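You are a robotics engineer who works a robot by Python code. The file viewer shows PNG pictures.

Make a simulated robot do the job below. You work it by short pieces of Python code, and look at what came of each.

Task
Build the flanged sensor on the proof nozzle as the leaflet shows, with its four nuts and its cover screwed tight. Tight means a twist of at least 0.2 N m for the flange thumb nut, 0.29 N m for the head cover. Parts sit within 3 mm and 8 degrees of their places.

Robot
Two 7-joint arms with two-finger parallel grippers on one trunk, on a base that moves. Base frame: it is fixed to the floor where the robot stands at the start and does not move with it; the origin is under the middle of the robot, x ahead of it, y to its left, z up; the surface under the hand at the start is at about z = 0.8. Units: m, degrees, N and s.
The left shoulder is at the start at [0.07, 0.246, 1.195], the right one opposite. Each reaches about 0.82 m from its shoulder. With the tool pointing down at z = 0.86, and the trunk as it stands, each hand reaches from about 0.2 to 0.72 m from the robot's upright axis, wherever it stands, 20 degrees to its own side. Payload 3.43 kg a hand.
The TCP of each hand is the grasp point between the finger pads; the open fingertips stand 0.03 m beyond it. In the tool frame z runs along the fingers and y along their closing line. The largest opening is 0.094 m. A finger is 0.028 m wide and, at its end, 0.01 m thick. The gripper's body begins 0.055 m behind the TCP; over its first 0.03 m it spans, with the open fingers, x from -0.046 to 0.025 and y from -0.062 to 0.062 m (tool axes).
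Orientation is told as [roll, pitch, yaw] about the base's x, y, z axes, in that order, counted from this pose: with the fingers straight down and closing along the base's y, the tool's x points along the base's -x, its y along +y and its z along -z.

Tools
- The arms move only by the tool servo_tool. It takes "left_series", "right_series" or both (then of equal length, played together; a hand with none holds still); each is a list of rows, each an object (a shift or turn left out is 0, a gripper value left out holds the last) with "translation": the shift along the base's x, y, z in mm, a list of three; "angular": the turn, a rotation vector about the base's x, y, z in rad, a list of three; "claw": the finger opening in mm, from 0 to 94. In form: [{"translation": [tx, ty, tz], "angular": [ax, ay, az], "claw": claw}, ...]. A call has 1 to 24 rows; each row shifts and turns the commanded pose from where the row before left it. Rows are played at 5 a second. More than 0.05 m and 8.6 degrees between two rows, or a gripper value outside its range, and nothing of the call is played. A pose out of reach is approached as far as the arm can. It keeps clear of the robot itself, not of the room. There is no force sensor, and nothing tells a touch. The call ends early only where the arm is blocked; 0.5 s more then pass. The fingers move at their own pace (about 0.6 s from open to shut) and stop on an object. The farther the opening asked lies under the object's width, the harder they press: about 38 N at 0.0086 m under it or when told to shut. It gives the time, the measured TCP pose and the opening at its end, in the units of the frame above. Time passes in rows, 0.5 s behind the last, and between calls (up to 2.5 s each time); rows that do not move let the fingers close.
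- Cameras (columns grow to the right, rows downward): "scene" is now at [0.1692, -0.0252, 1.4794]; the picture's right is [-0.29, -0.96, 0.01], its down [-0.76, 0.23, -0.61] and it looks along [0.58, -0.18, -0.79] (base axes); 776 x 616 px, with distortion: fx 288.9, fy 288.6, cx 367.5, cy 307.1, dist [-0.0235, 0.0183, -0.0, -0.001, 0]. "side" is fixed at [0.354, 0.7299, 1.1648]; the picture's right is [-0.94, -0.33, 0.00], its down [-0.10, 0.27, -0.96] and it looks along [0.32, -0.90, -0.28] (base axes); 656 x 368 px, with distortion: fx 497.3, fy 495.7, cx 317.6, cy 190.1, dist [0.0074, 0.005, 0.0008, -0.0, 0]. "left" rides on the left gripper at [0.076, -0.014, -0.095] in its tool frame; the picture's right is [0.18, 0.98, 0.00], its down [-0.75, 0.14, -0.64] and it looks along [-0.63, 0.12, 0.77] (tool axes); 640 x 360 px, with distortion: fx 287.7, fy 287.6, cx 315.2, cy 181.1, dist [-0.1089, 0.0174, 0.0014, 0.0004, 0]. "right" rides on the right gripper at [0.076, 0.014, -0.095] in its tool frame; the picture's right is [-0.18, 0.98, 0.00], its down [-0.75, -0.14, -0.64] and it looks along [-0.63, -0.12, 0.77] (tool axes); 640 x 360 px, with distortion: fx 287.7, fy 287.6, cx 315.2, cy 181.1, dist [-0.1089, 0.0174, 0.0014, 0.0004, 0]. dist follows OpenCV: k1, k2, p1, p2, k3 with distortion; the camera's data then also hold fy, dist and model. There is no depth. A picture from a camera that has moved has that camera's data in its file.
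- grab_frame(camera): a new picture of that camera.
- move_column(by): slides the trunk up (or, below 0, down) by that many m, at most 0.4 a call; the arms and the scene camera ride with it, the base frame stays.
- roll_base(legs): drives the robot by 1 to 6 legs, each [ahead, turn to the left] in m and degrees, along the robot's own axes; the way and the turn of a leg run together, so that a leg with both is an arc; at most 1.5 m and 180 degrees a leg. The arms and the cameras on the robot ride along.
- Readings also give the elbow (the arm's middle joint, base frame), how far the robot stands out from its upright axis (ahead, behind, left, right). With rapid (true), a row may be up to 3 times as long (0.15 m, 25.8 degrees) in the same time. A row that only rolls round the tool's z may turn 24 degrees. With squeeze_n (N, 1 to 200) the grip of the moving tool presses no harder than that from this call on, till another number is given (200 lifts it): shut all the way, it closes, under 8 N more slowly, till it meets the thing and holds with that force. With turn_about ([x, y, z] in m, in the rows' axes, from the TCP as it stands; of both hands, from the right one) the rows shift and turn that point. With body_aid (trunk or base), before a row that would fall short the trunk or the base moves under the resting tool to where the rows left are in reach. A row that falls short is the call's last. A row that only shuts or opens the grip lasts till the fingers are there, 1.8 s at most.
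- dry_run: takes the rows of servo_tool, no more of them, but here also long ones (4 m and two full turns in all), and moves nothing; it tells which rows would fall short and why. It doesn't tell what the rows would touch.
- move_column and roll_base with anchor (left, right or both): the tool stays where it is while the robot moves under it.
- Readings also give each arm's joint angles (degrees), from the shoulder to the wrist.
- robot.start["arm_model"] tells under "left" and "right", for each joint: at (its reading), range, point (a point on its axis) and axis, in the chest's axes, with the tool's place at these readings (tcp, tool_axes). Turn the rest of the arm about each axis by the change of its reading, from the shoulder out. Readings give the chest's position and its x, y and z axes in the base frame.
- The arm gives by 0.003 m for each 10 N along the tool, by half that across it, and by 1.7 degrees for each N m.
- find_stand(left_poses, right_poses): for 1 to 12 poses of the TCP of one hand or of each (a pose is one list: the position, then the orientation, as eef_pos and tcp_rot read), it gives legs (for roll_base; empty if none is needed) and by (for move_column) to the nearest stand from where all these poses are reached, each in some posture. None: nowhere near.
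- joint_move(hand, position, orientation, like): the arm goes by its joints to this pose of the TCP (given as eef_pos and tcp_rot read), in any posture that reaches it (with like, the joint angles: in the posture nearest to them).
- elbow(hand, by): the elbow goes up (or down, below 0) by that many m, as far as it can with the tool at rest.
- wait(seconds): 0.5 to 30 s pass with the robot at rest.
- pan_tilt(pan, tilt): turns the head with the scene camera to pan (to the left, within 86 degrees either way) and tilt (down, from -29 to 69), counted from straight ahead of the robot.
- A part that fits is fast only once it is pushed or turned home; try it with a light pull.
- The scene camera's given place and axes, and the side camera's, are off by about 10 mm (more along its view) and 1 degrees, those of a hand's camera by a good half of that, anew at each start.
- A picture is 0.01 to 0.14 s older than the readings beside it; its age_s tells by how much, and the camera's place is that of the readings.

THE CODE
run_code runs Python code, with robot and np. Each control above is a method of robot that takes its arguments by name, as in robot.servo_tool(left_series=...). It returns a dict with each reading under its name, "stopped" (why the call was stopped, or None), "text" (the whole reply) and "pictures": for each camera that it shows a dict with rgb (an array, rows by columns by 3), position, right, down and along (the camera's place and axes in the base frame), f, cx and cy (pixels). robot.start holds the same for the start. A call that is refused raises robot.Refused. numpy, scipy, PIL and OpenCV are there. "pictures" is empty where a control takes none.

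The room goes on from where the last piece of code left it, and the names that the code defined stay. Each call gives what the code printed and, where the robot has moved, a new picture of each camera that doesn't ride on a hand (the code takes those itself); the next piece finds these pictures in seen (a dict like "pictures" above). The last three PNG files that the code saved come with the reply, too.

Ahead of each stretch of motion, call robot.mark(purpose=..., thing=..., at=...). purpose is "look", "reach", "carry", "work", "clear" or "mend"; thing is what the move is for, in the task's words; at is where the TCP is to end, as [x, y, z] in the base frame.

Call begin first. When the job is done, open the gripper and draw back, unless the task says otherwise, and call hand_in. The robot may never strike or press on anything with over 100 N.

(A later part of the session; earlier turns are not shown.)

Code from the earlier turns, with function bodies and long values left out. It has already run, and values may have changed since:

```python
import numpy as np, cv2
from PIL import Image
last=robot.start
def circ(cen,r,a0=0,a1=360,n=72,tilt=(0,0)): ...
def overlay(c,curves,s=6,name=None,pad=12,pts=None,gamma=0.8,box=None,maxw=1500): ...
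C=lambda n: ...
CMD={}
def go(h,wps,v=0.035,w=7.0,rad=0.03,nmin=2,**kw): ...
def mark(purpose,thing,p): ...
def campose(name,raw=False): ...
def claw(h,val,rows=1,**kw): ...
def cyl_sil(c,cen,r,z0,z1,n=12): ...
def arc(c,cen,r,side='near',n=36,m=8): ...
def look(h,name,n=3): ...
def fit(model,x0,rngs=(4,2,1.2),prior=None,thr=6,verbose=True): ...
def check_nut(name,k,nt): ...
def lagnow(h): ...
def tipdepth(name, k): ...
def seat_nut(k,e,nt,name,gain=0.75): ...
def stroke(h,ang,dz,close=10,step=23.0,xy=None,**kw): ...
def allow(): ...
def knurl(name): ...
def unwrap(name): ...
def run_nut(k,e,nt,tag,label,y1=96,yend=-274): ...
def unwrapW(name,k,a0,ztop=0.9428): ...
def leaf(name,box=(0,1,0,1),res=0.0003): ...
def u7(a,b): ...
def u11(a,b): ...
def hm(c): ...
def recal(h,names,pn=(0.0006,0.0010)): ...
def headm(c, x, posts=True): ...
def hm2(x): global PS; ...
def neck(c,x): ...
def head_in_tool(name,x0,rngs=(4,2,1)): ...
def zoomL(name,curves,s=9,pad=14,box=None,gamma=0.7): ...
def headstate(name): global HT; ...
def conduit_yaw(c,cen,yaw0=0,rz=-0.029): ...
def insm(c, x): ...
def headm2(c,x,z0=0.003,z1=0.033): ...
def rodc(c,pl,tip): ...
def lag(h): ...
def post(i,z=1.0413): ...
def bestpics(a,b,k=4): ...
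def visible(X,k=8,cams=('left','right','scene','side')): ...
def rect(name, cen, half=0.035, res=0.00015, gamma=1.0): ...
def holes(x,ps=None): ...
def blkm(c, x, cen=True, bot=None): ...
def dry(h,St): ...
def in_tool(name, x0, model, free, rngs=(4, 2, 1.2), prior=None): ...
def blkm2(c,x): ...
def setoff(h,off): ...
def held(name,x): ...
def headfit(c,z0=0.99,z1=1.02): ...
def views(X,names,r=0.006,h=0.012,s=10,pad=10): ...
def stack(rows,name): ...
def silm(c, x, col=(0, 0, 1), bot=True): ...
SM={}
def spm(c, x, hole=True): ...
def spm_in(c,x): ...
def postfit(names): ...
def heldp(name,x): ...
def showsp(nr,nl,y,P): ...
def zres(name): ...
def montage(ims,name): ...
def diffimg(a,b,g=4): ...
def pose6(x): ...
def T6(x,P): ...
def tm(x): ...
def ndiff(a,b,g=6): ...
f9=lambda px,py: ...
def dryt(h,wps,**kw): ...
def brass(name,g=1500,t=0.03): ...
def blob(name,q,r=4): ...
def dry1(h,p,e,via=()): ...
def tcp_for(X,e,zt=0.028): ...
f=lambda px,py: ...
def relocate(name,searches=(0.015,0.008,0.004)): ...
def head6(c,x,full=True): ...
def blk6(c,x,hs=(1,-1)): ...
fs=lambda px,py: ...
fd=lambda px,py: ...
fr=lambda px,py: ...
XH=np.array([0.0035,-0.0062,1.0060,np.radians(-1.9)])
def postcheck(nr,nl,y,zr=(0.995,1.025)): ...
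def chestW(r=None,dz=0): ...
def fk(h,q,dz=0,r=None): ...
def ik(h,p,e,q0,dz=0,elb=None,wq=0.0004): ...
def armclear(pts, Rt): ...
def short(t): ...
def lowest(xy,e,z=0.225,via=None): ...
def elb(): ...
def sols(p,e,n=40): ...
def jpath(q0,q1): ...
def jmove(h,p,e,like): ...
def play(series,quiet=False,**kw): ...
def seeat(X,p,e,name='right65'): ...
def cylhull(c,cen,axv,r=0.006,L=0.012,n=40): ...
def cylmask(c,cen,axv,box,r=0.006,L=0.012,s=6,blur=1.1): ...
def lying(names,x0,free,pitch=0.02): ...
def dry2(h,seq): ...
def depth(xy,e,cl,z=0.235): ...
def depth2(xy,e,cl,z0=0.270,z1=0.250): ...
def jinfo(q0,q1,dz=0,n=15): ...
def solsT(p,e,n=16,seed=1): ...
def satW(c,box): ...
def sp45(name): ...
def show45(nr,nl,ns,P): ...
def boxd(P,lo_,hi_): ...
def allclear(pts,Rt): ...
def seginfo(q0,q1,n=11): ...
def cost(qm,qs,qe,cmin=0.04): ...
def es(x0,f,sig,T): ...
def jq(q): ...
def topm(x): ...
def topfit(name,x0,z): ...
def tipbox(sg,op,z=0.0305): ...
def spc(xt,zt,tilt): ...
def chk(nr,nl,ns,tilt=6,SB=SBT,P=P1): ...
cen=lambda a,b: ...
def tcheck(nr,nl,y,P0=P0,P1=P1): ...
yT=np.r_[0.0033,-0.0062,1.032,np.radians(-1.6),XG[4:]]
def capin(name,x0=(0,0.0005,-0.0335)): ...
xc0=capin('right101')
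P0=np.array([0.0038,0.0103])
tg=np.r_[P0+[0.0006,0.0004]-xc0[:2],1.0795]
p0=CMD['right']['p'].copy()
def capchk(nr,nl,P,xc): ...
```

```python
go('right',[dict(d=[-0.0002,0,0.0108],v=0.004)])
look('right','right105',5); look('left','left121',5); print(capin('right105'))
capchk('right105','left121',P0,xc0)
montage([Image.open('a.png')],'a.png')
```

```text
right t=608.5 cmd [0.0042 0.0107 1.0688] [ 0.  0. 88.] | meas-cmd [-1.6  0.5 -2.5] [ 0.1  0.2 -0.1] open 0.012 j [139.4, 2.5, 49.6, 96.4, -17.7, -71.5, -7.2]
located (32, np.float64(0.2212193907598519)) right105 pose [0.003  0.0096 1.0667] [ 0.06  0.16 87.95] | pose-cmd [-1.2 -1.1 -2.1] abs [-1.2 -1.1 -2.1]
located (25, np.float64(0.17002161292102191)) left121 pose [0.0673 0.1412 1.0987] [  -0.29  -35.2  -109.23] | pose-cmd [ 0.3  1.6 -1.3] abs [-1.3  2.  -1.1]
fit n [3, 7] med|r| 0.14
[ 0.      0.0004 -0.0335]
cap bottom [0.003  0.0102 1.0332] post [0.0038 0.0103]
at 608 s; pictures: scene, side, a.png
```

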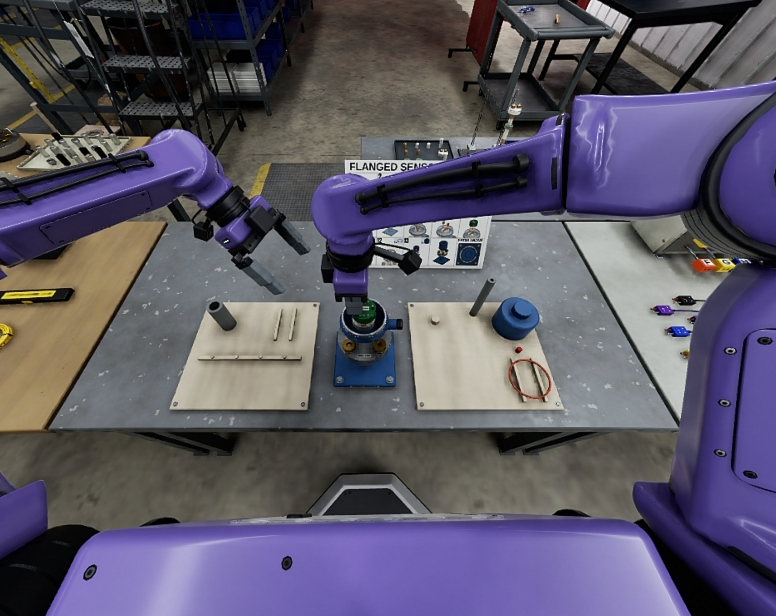

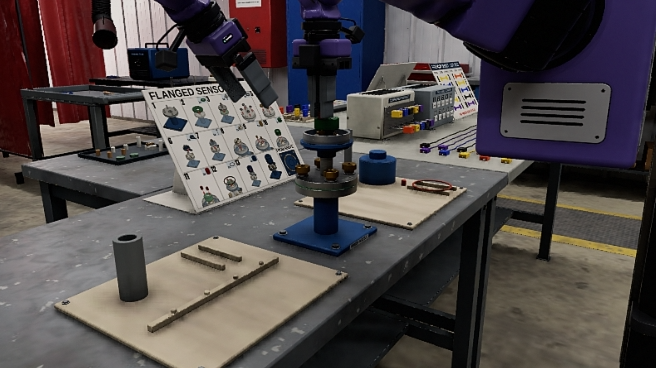

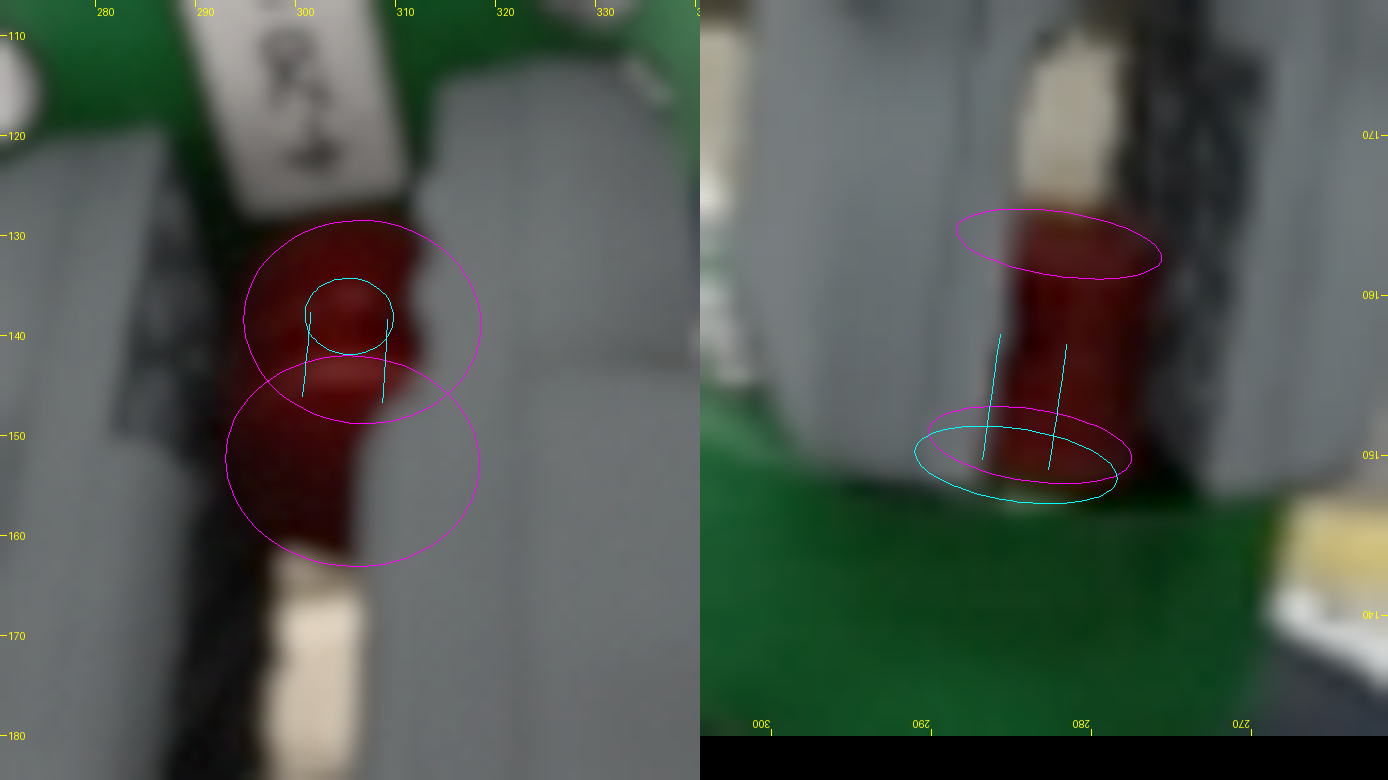

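```python
mark('clear','red cap',[0.004,0.01,1.095])
claw('right',20,rows=2)
if abs(last['right_opening']-0.020)>0.0012: raise RuntimeError('opening')
cap1=np.array(SM['cap1'][:2]); p0=CMD['right']['p'].copy()
wps=[dict(p=[p0[0],p0[1],1.10],v=0.014,rad=0.012),dict(p=[0.012,-0.33,1.06],yaw=15,claw=22,rad=0.10),dict(p=[cap1[0]+0.0003,cap1[1]+0.0005,0.92],yaw=0,rad=0.03),dict(p=[cap1[0]+0.0003,cap1[1]+0.0005,0.876],v=0.02)]
print(dryt('right',wps))
mark('reach','red cap',[cap1[0],cap1[1],0.841])
go('right',wps)
look('right','right106',4); look('left','left122',4)
c=C('right106'); xc=fit(lambda x:silm(c,[x[0],x[1],0.8066,x[2],x[3]],col=(0,1,0)),[cap1[0],cap1[1],0.013,0.006],rngs=(4,2,1)); print(xc)
cur=[circ([xc[0],xc[1],z],xc[3]) for z in(0.8066,0.8066+xc[2])]
montage([Image.fromarray(c['rgb']),overlay(c,cur,8,pad=15),zoomL('left122',[circ(XH[:3],0.0439),circ(yT[:3],0.022),circ(np.r_[P0,1.032],0.0061),circ(np.r_[P0,1.0448],0.0061)],s=7,pad=14)],'a.png')
```

```text
right t=609.2 cmd [0.0042 0.0107 1.0688] [ 0.  0. 88.] | meas-cmd [ 0.2 -0.   0.8] [ 0.2  0.2 -0.1] open 0.02 j [139.5, 2.5, 49.7, 96.1, -17.3, -72.1, -7.3]
every row is in reach
right t=613.7 cmd [ 0.0158 -0.3984  0.876 ] [0. 0. 0.] | meas-cmd [-1.8 -0.8  0.7] [0.2 0.1 0.3] open 0.021 j [135.4, 33.4, -3.1, 104.6, -32.9, -35.4, 19.3]
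located (13, np.float64(0.09143310582449923)) right106 pose [ 0.0142 -0.3996  0.8757] [0.22 0.14 0.31] | pose-cmd [-1.6 -1.2 -0.3] abs [-1.6 -1.2 -0.3]
located (25, np.float64(0.17459843724892737)) left122 pose [0.0673 0.141  1.0987] [  -0.27  -35.18 -109.25] | pose-cmd [ 0.3  1.4 -1.3] abs [-1.3  1.8 -1.1]
fit n [16, 8, 8, 16] med|r| 0.08
[ 0.0154 -0.3993  0.0128  0.006 ]
at 614 s; pictures: scene, side, a.png
```

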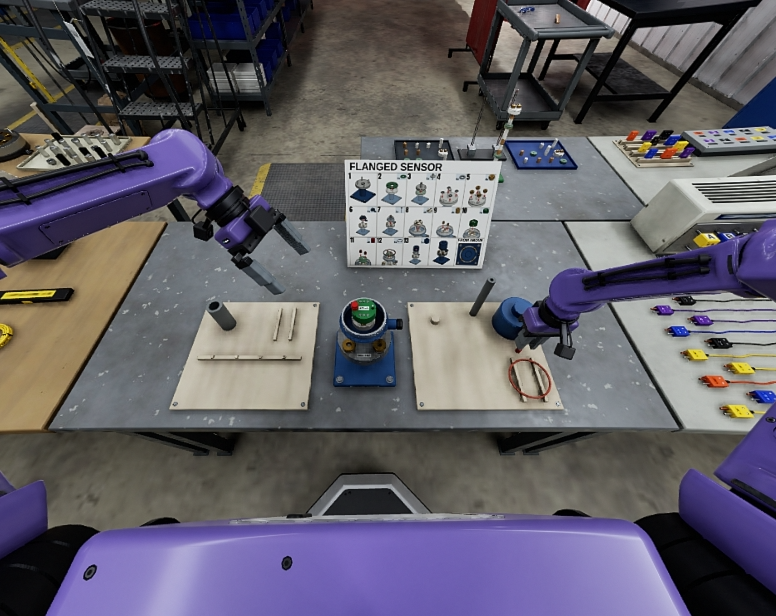

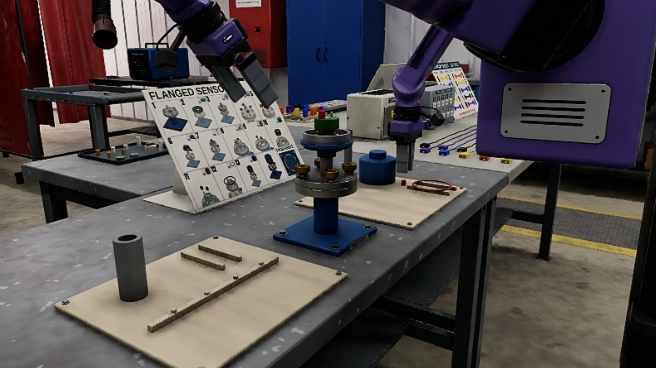

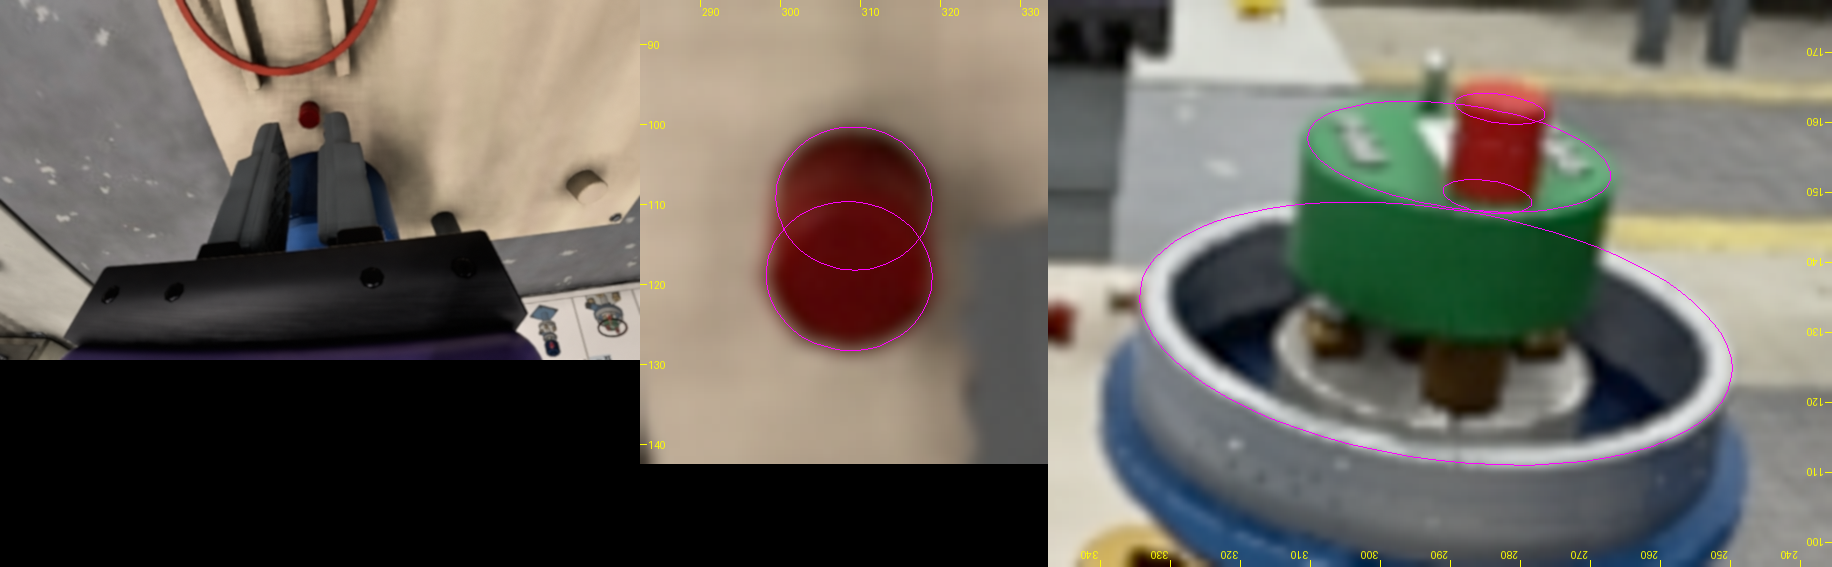

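```python
go('right',[dict(p=[0.0167,-0.3984,0.8410],claw=19)],v=0.011)
look('right','right107',3); c=C('right107')
xc=fit(lambda x:silm(c,[x[0],x[1],0.8066,0.0128,0.0061],col=(0,1,0)),[0.0154,-0.3993],rngs=(4,2,1)); print(xc)
d=xc[:2]-campose('right107')[0][:2]; print(d*1e3)
overlay(c,[circ([xc[0],xc[1],z],0.0061) for z in(0.8066,0.8194)],10,pad=25).save('a.png')
if np.abs(d).max()>0.0018: raise RuntimeError('off')
claw('right',0,rows=3,squeeze_n=38)
look('right','right108',4); c=C('right108'); xc1=capin('right108'); print(xc1)
montage([Image.open('a.png'),overlay(c,[circ([xc[0],xc[1],z],0.0061) for z in(0.8066,0.8194)],10,pad=25)],'a.png')
```

```text
right t=615.3 cmd [ 0.0167 -0.3984  0.841 ] [0. 0. 0.] | meas-cmd [ 0.3 -2.   1. ] [-0.1  0.3  0.2] open 0.0189 j [128.4, 32.5, -1.6, 101.4, -33.6, -31.6, 18.6]
located (8, np.float64(0.2123466513833502)) right107 pose [ 0.015  -0.3997  0.8425] [-0.08  0.43  0.14] | pose-cmd [-1.7 -1.3  1.5] abs [-1.7 -1.3  1.5]
fit n [10, 0, 5, 13] med|r| 0.17
[ 0.0155 -0.3994]
[0.458  0.3192]
right t=616.2 cmd [ 0.0167 -0.3984  0.841 ] [0. 0. 0.] | meas-cmd [ 0.6 -1.6  1. ] [0.2 0.4 0.1] open 0.0118 j [128.4, 32.8, -1.4, 101.2, -33.4, -31.9, 18.5]
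located (8, np.float64(0.18530838104014347)) right108 pose [ 0.0156 -0.3997  0.8417] [0.15 0.4  0.12] | pose-cmd [-1.1 -1.3  0.7] abs [-1.1 -1.3  0.7]
fit n [8, 7] med|r| 0.18
[ 0.     -0.0007 -0.0335]
at 616 s; pictures: scene, side, a.png
```

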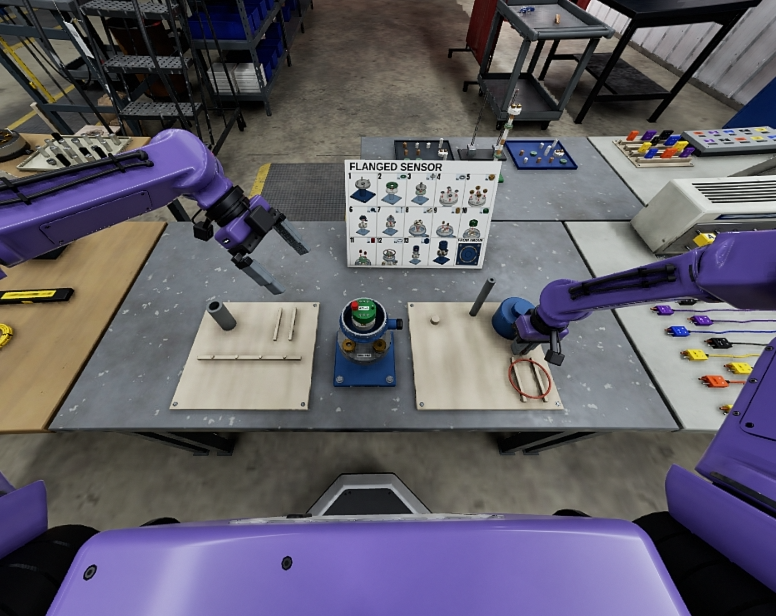

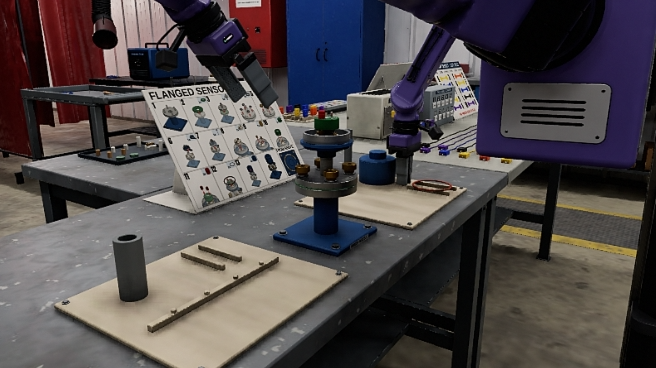

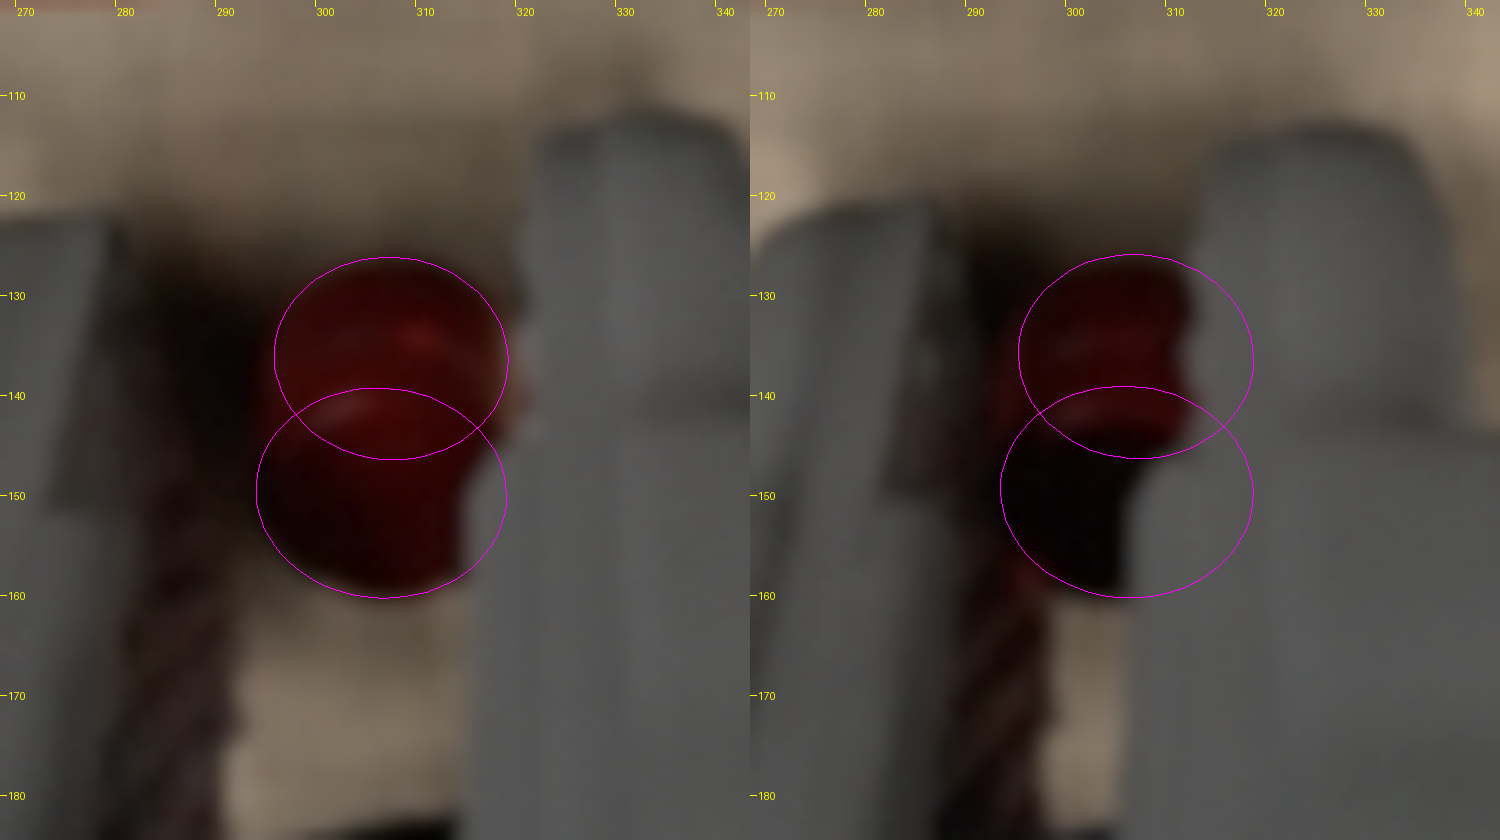

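```python
xc1=capin('right108',(0,0.0003,-0.0353)); print(xc1)
P1=np.array([0.0027,-0.0228])
tg=np.r_[P1+[0.0007,0.0009]-xc1[:2],1.0808]
mark('carry','red cap',[P1[0],P1[1],1.0675])
p0=CMD['right']['p'].copy()
go('right',[dict(p=p0+[0,0,0.07],v=0.02),dict(p=[0.008,-0.25,1.10],yaw=55,rad=0.09),dict(p=tg+[0,0,0.018],yaw=88,rad=0.015),dict(p=tg,v=0.01)])
look('right','right109',4); look('left','left123',5); print(capin('right109',xc1))
capchk('right109','left123',P1,xc1)
```

```text
fit n [9, 7] med|r| 0.15
[ 0.      0.0005 -0.0353]
right t=620.8 cmd [ 0.0034 -0.0224  1.0808] [ 0.  0. 88.] | meas-cmd [-1.8 -0.1  0.7] [ 0.2  0.1 -0.1] open 0.0118 j [143.1, 7.8, 47.8, 101.3, -17.3, -72.1, -9.3]
located (31, np.float64(0.16832128553249584)) right109 pose [-0.0003 -0.0234  1.0817] [ 0.23  0.07 87.83] | pose-cmd [-3.7 -1.   0.9] abs [-3.7 -1.   0.9]
located (26, np.float64(0.15317382184597703)) left123 pose [0.0672 0.1408 1.0987] [  -0.28  -35.18 -109.27] | pose-cmd [ 0.2  1.1 -1.3] abs [-1.4  1.5 -1.1]
fit n [13, 6] med|r| 0.33
[ 0.      0.0006 -0.0353]
cap bottom [-0.0004 -0.0229  1.0464] post [ 0.0027 -0.0228]
at 621 s; pictures: scene, side, a.png
```

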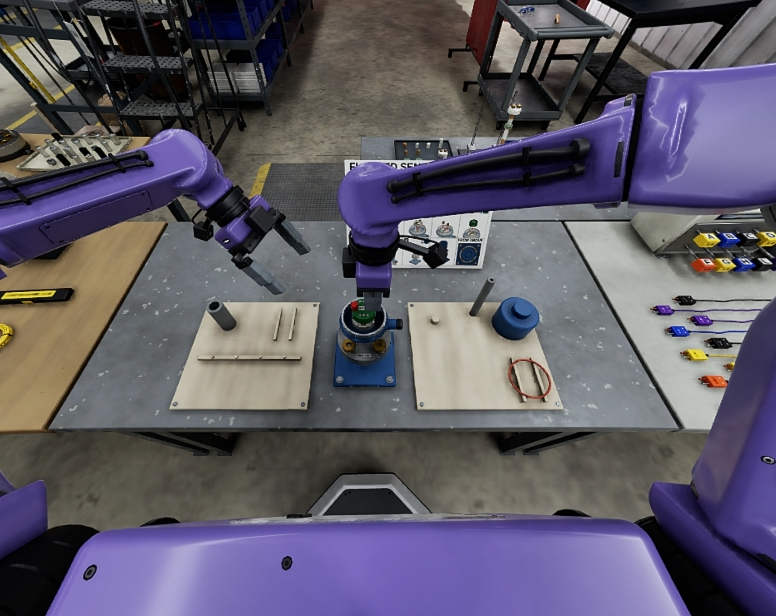

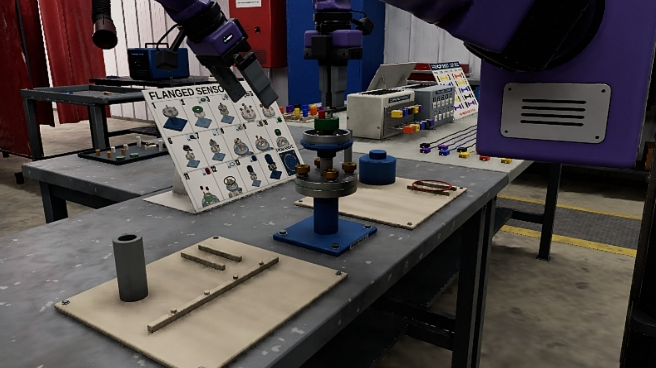

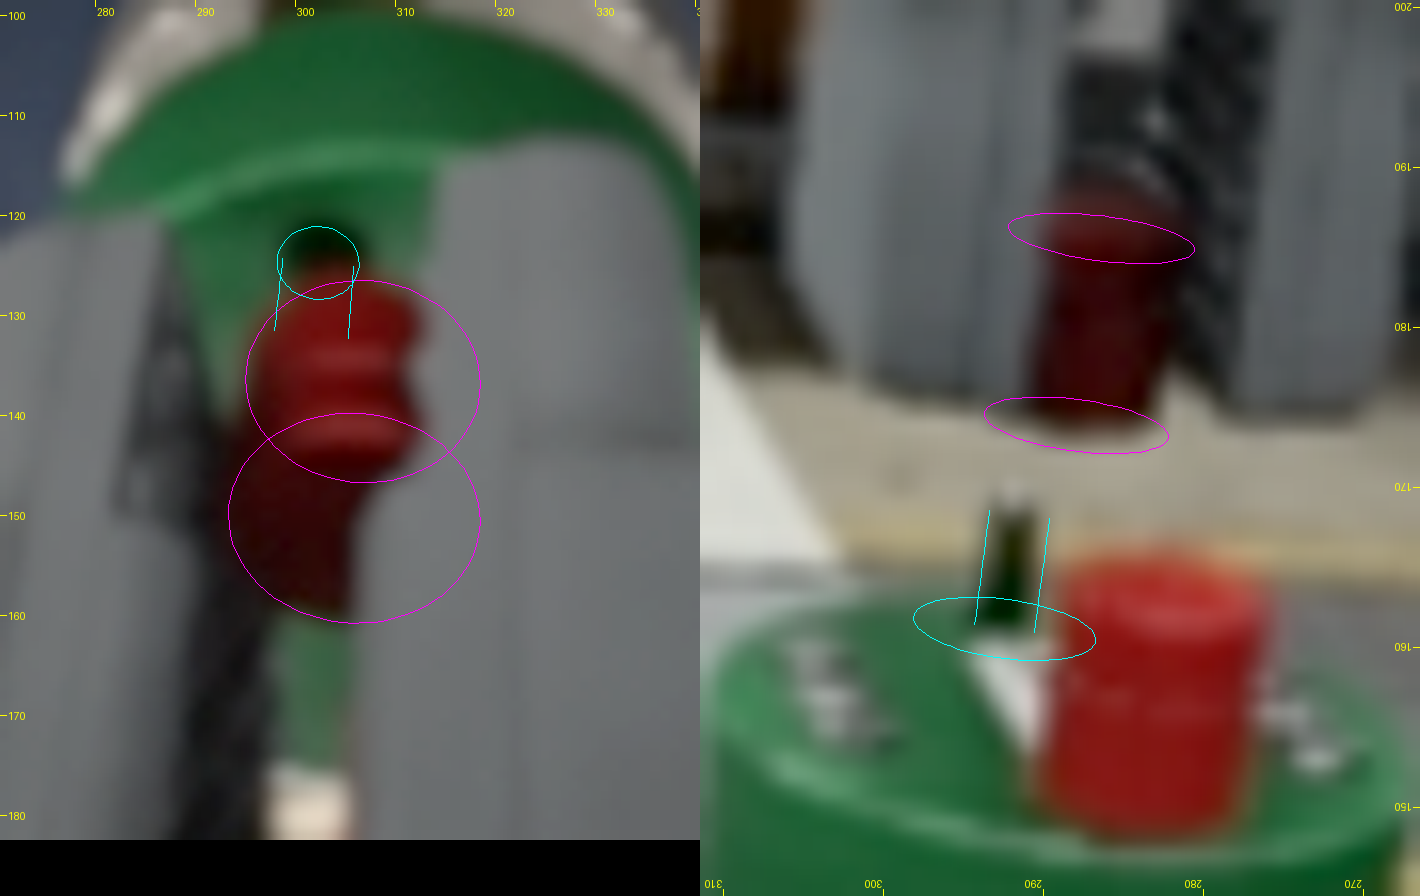

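```python
xc1=capin('right109',(0,0,-0.0345)); print(xc1)
go('right',[dict(d=[0.0027,0.0005,-0.003],v=0.003)])
look('right','right110',4); look('left','left124',5)
capchk('right110','left124',P1,xc1)
```

```text
fit n [13, 6] med|r| 0.32
[ 0.     -0.     -0.0345]
right t=621.7 cmd [ 0.0061 -0.0219  1.0778] [ 0.  0. 88.] | meas-cmd [-0.6 -0.8 -0.2] [ 0.1  0.1 -0.1] open 0.0118 j [142.6, 7.6, 47.5, 100.8, -17.7, -71.8, -9.6]
located (31, np.float64(0.20221077461195797)) right110 pose [ 0.0035 -0.0236  1.0788] [-0.01  0.18 87.87] | pose-cmd [-2.6 -1.6  1. ] abs [-2.6 -1.6  1. ]
located (25, np.float64(0.16234253107404353)) left124 pose [0.0672 0.1412 1.0987] [  -0.28  -35.19 -109.25] | pose-cmd [ 0.2  1.5 -1.3] abs [-1.4  1.9 -1.1]
cap bottom [ 0.0035 -0.0237  1.0443] post [ 0.0027 -0.0228]
at 622 s; pictures: scene, side, a.png
```

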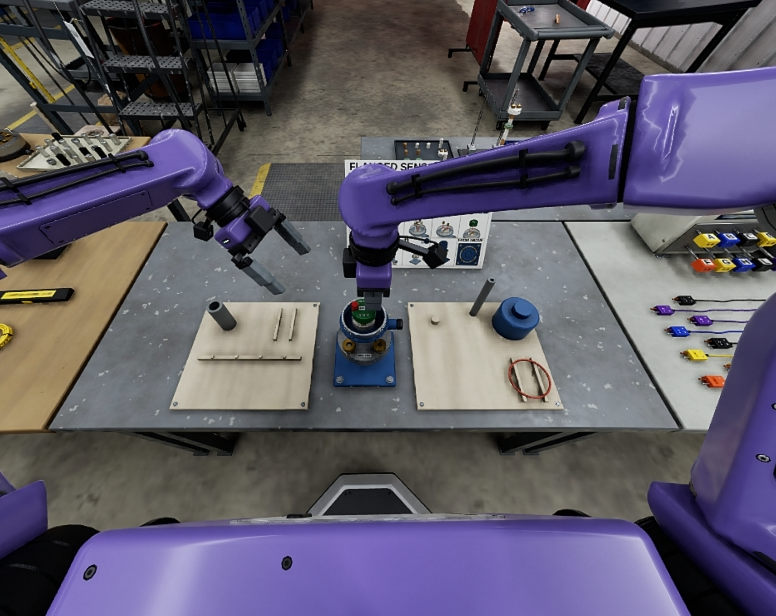

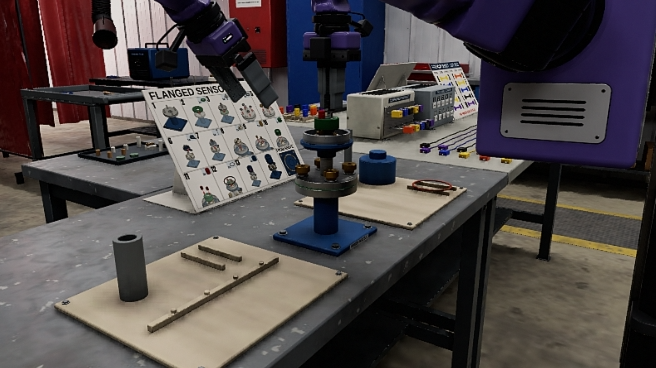

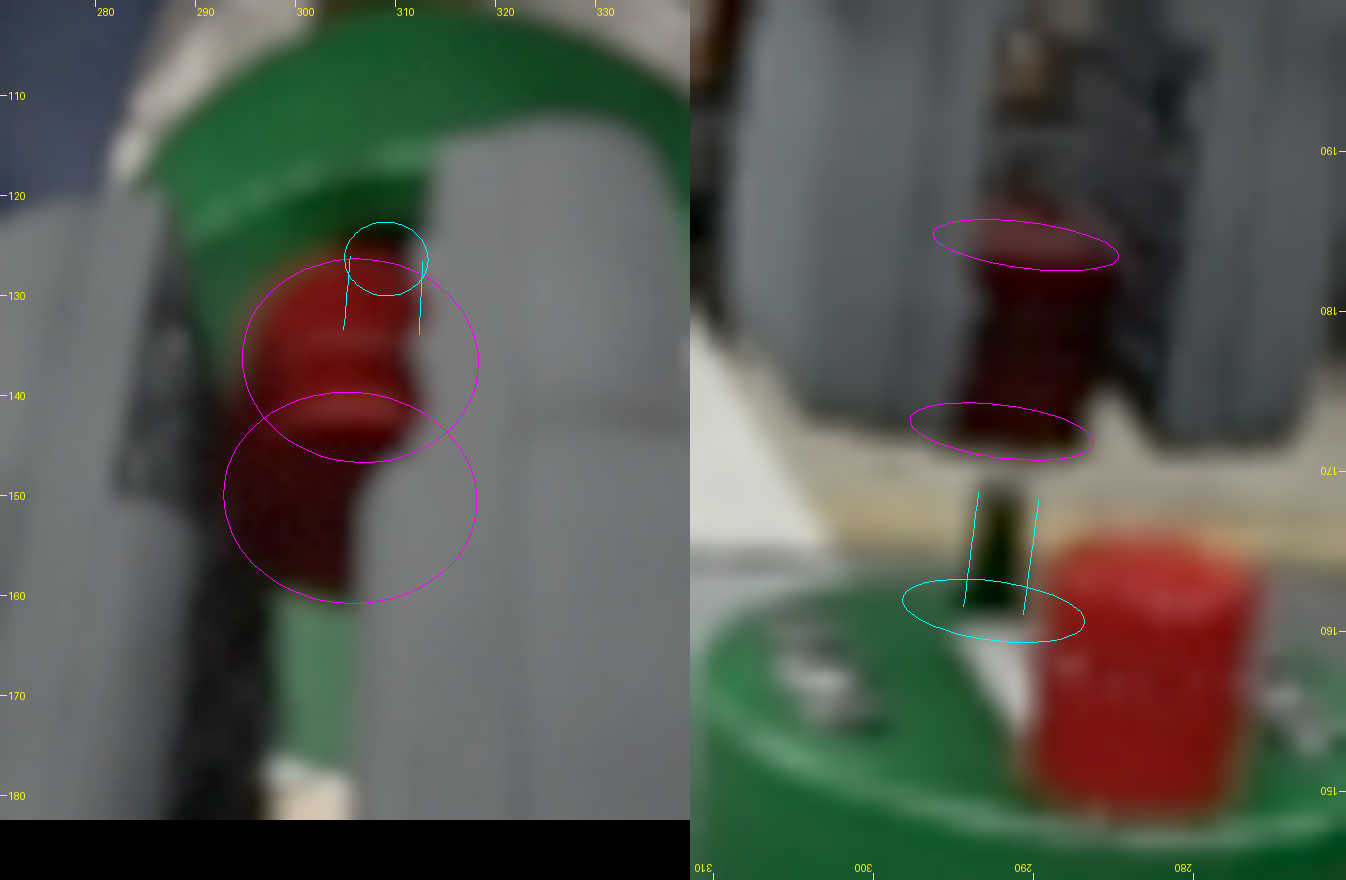

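```python
mark('work','red cap',[P1[0],P1[1],1.0675])
go('right',[dict(d=[-0.0004,0.0010,-0.0015],v=0.002,rad=0.0005),dict(d=[0,0,-0.007],v=0.0025)])
look('right','right111',4); look('left','left125',5); print(capin('right111',xc1))
capchk('right111','left125',P1,xc1)
```

```text
right t=623.3 cmd [ 0.0057 -0.0209  1.0693] [ 0.  0. 88.] | meas-cmd [-2.7 -0.3  0.7] [ 0.3  0.2 -0.1] open 0.0118 j [141.7, 7.0, 47.1, 100.9, -18.4, -70.5, -9.8]
located (32, np.float64(0.1850294239596724)) right111 pose [ 0.0037 -0.0229  1.0693] [ 0.12  0.17 87.9 ] | pose-cmd [-2. -2. -0.] abs [-2. -2. -0.]
located (24, np.float64(0.1805438745374876)) left125 pose [0.0671 0.1412 1.0984] [  -0.3   -35.2  -109.23] | pose-cmd [ 0.   1.5 -1.6] abs [-1.6  1.9 -1.4]
fit n [13, 7] med|r| 0.31
[ 0.     -0.0003 -0.0345]
cap bottom [ 0.0036 -0.023   1.0348] post [ 0.0027 -0.0228]
at 623 s; pictures: scene, side, a.png
```

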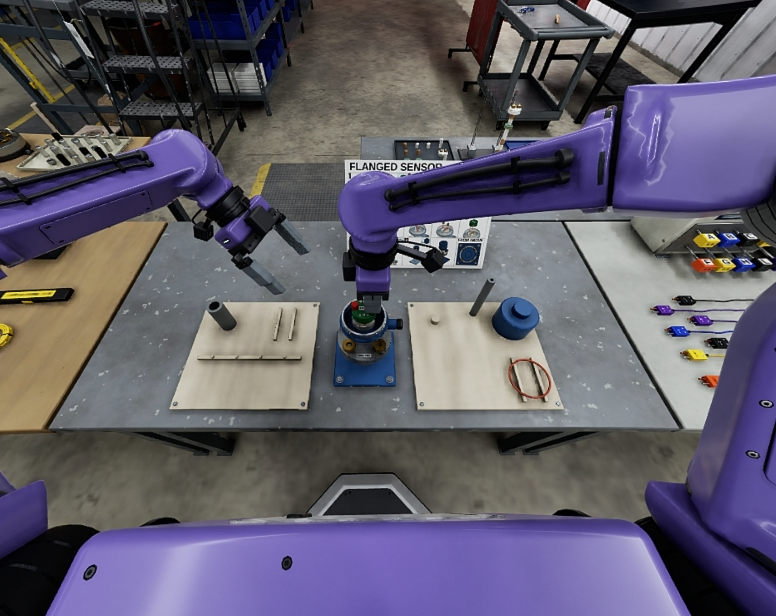

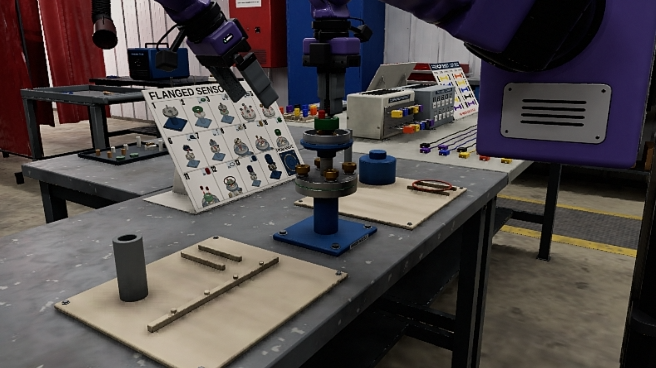

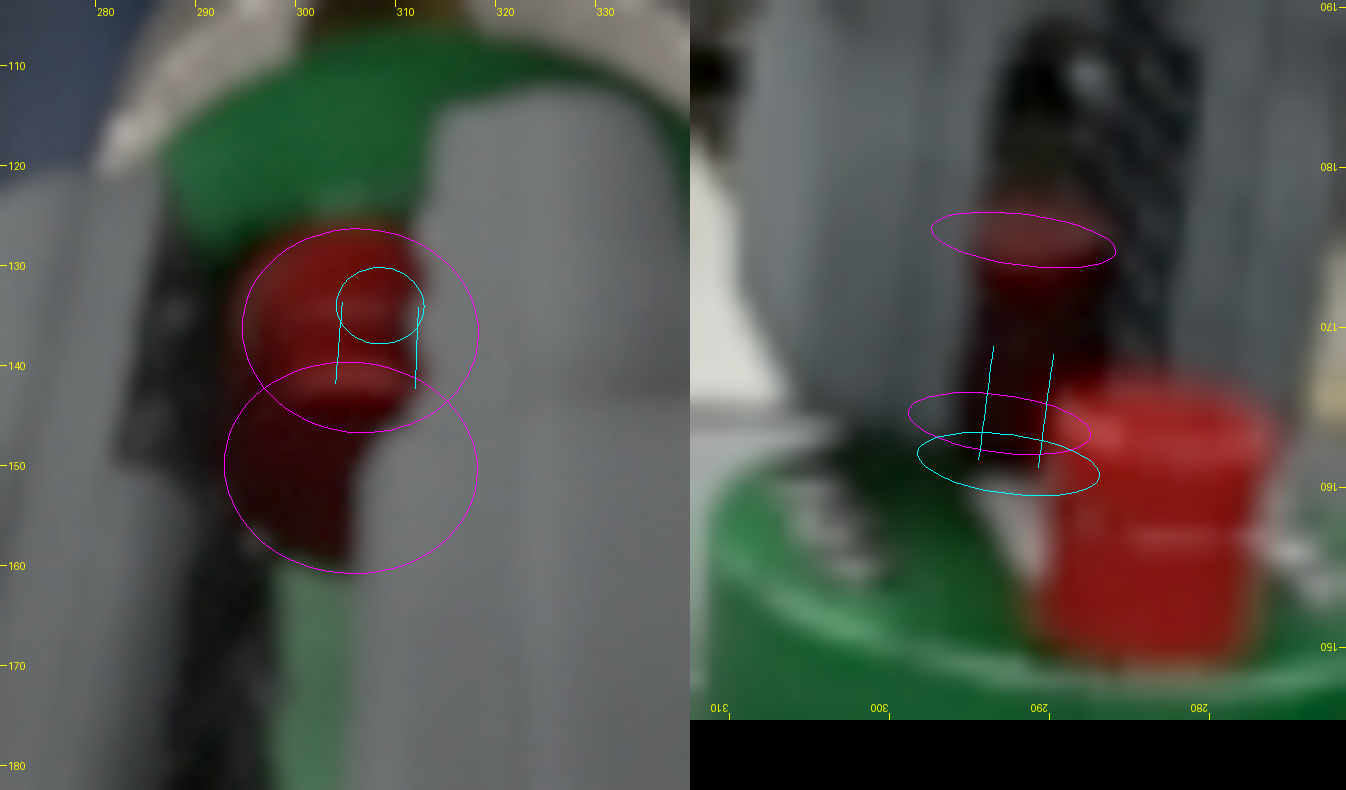

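```python
go('right',[dict(d=[-0.0004,0.0,-0.0095],v=0.0025)])
look('right','right112',4); z1=campose('right112')[0][2]
zc=z1-0.0005+0.0025
go('right',[dict(p=[CMD['right']['p'][0],CMD['right']['p'][1],zc],v=0.004)])
look('right','right113',5); look('left','left126',5); print(capin('right113',xc1)); print('pressed z',z1,'pulled z',campose('right113')[0][2])
capchk('right113','left126',P1,xc1)
```

```text
right t=624.7 cmd [ 0.0053 -0.0209  1.0598] [ 0.  0. 88.] | meas-cmd [-1.6 -1.4  8.9] [-0.3  0.2 -0.2] open 0.0118 j [141.6, 6.6, 46.9, 100.8, -18.9, -69.8, -9.8]
located (32, np.float64(0.15203294113188795)) right112 pose [ 0.0027 -0.0225  1.0682] [-0.23  0.19 87.81] | pose-cmd [-2.6 -1.6  8.4] abs [-2.6 -1.6  8.4]
right t=626.0 cmd [ 0.0053 -0.0209  1.0702] [ 0.  0. 88.] | meas-cmd [-1.4 -1.5 -1.5] [ 0.1  0.  -0.2] open 0.0118 j [142.0, 6.9, 46.9, 101.2, -18.5, -70.0, -9.9]
located (32, np.float64(0.16696072697591305)) right113 pose [ 0.003  -0.0228  1.0678] [ 0.06  0.19 87.88] | pose-cmd [-2.3 -1.8 -2.4] abs [-2.3 -1.8 -2.4]
located (25, np.float64(0.17675944899115656)) left126 pose [0.0673 0.1413 1.0987] [  -0.3   -35.2  -109.23] | pose-cmd [ 0.3  1.6 -1.3] abs [-1.3  2.  -1.1]
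fit n [13, 7] med|r| 0.26
[ 0.     -0.0003 -0.0345]
pressed z 1.0682192099253762 pulled z 1.0678138335295193
cap bottom [ 0.003  -0.0229  1.0333] post [ 0.0027 -0.0228]
at 626 s; pictures: scene, side, a.png
```

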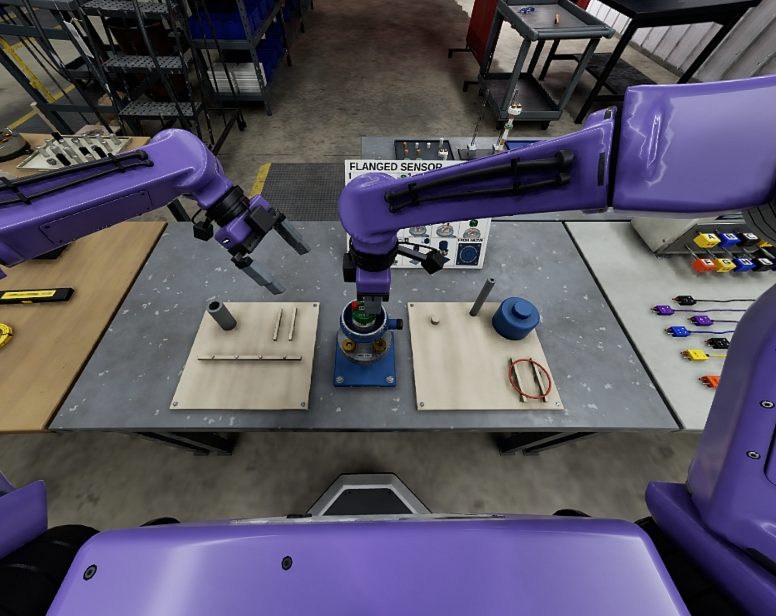

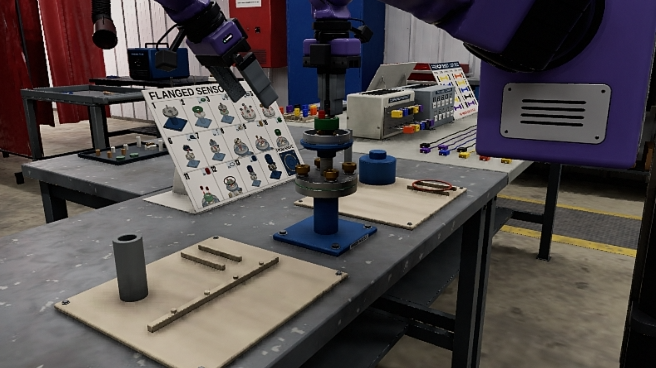

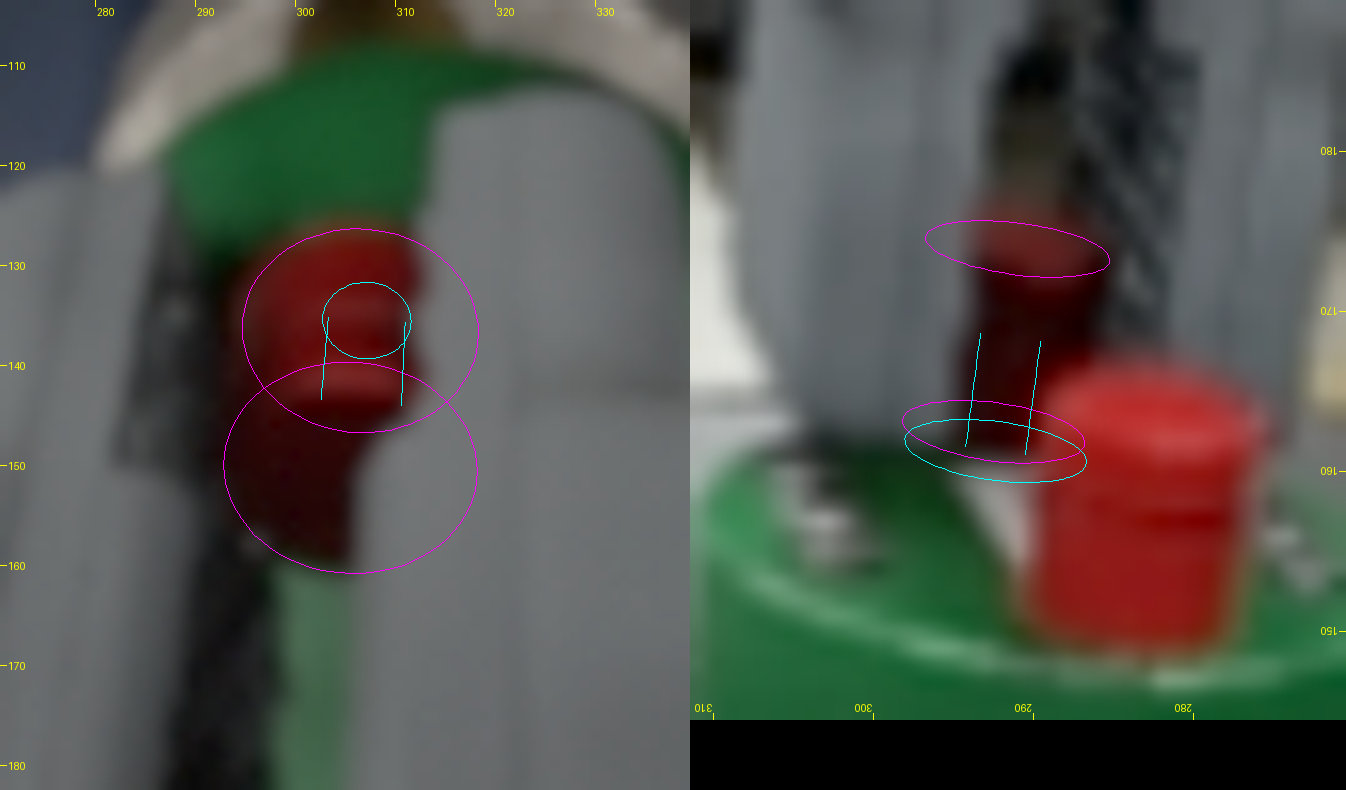

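```python
RO=np.array([-0.060,-0.400,0.817])
vs=visible(RO,14); print(vs)
names=['right74','right29','right0','right1','right106','right107']
ims=[]
for n in names:
    try: ims.append(rect(n,RO,0.065,0.00026,0.8))
    except Exception as ex: print(n,ex)
stack([ims[:3],ims[3:]],'a.png')
```

```text
[(0.71, 'right75', [110.0, 165.0]), (0.71, 'right76', [107.0, 167.0]), (0.74, 'right74', [132.0, 166.0]), (0.75, 'right77', [132.0, 169.0]), (1.65, 'left34', [48.0, 197.0]), (1.66, 'left41_0', [68.0, 217.0]), (1.74, 'right0', [405.0, 90.0]), (1.77, 'right1', [475.0, 35.0]), (1.92, 'right54', [28.0, 60.0]), (2.57, 'left92', [318.0, 132.0]), (2.57, 'left93', [318.0, 132.0]), (2.58, 'left100', [317.0, 132.0]), (2.58, 'left101', [317.0, 132.0]), (2.58, 'left102', [317.0, 132.0])]
at 626 s; pictures: a.png
```

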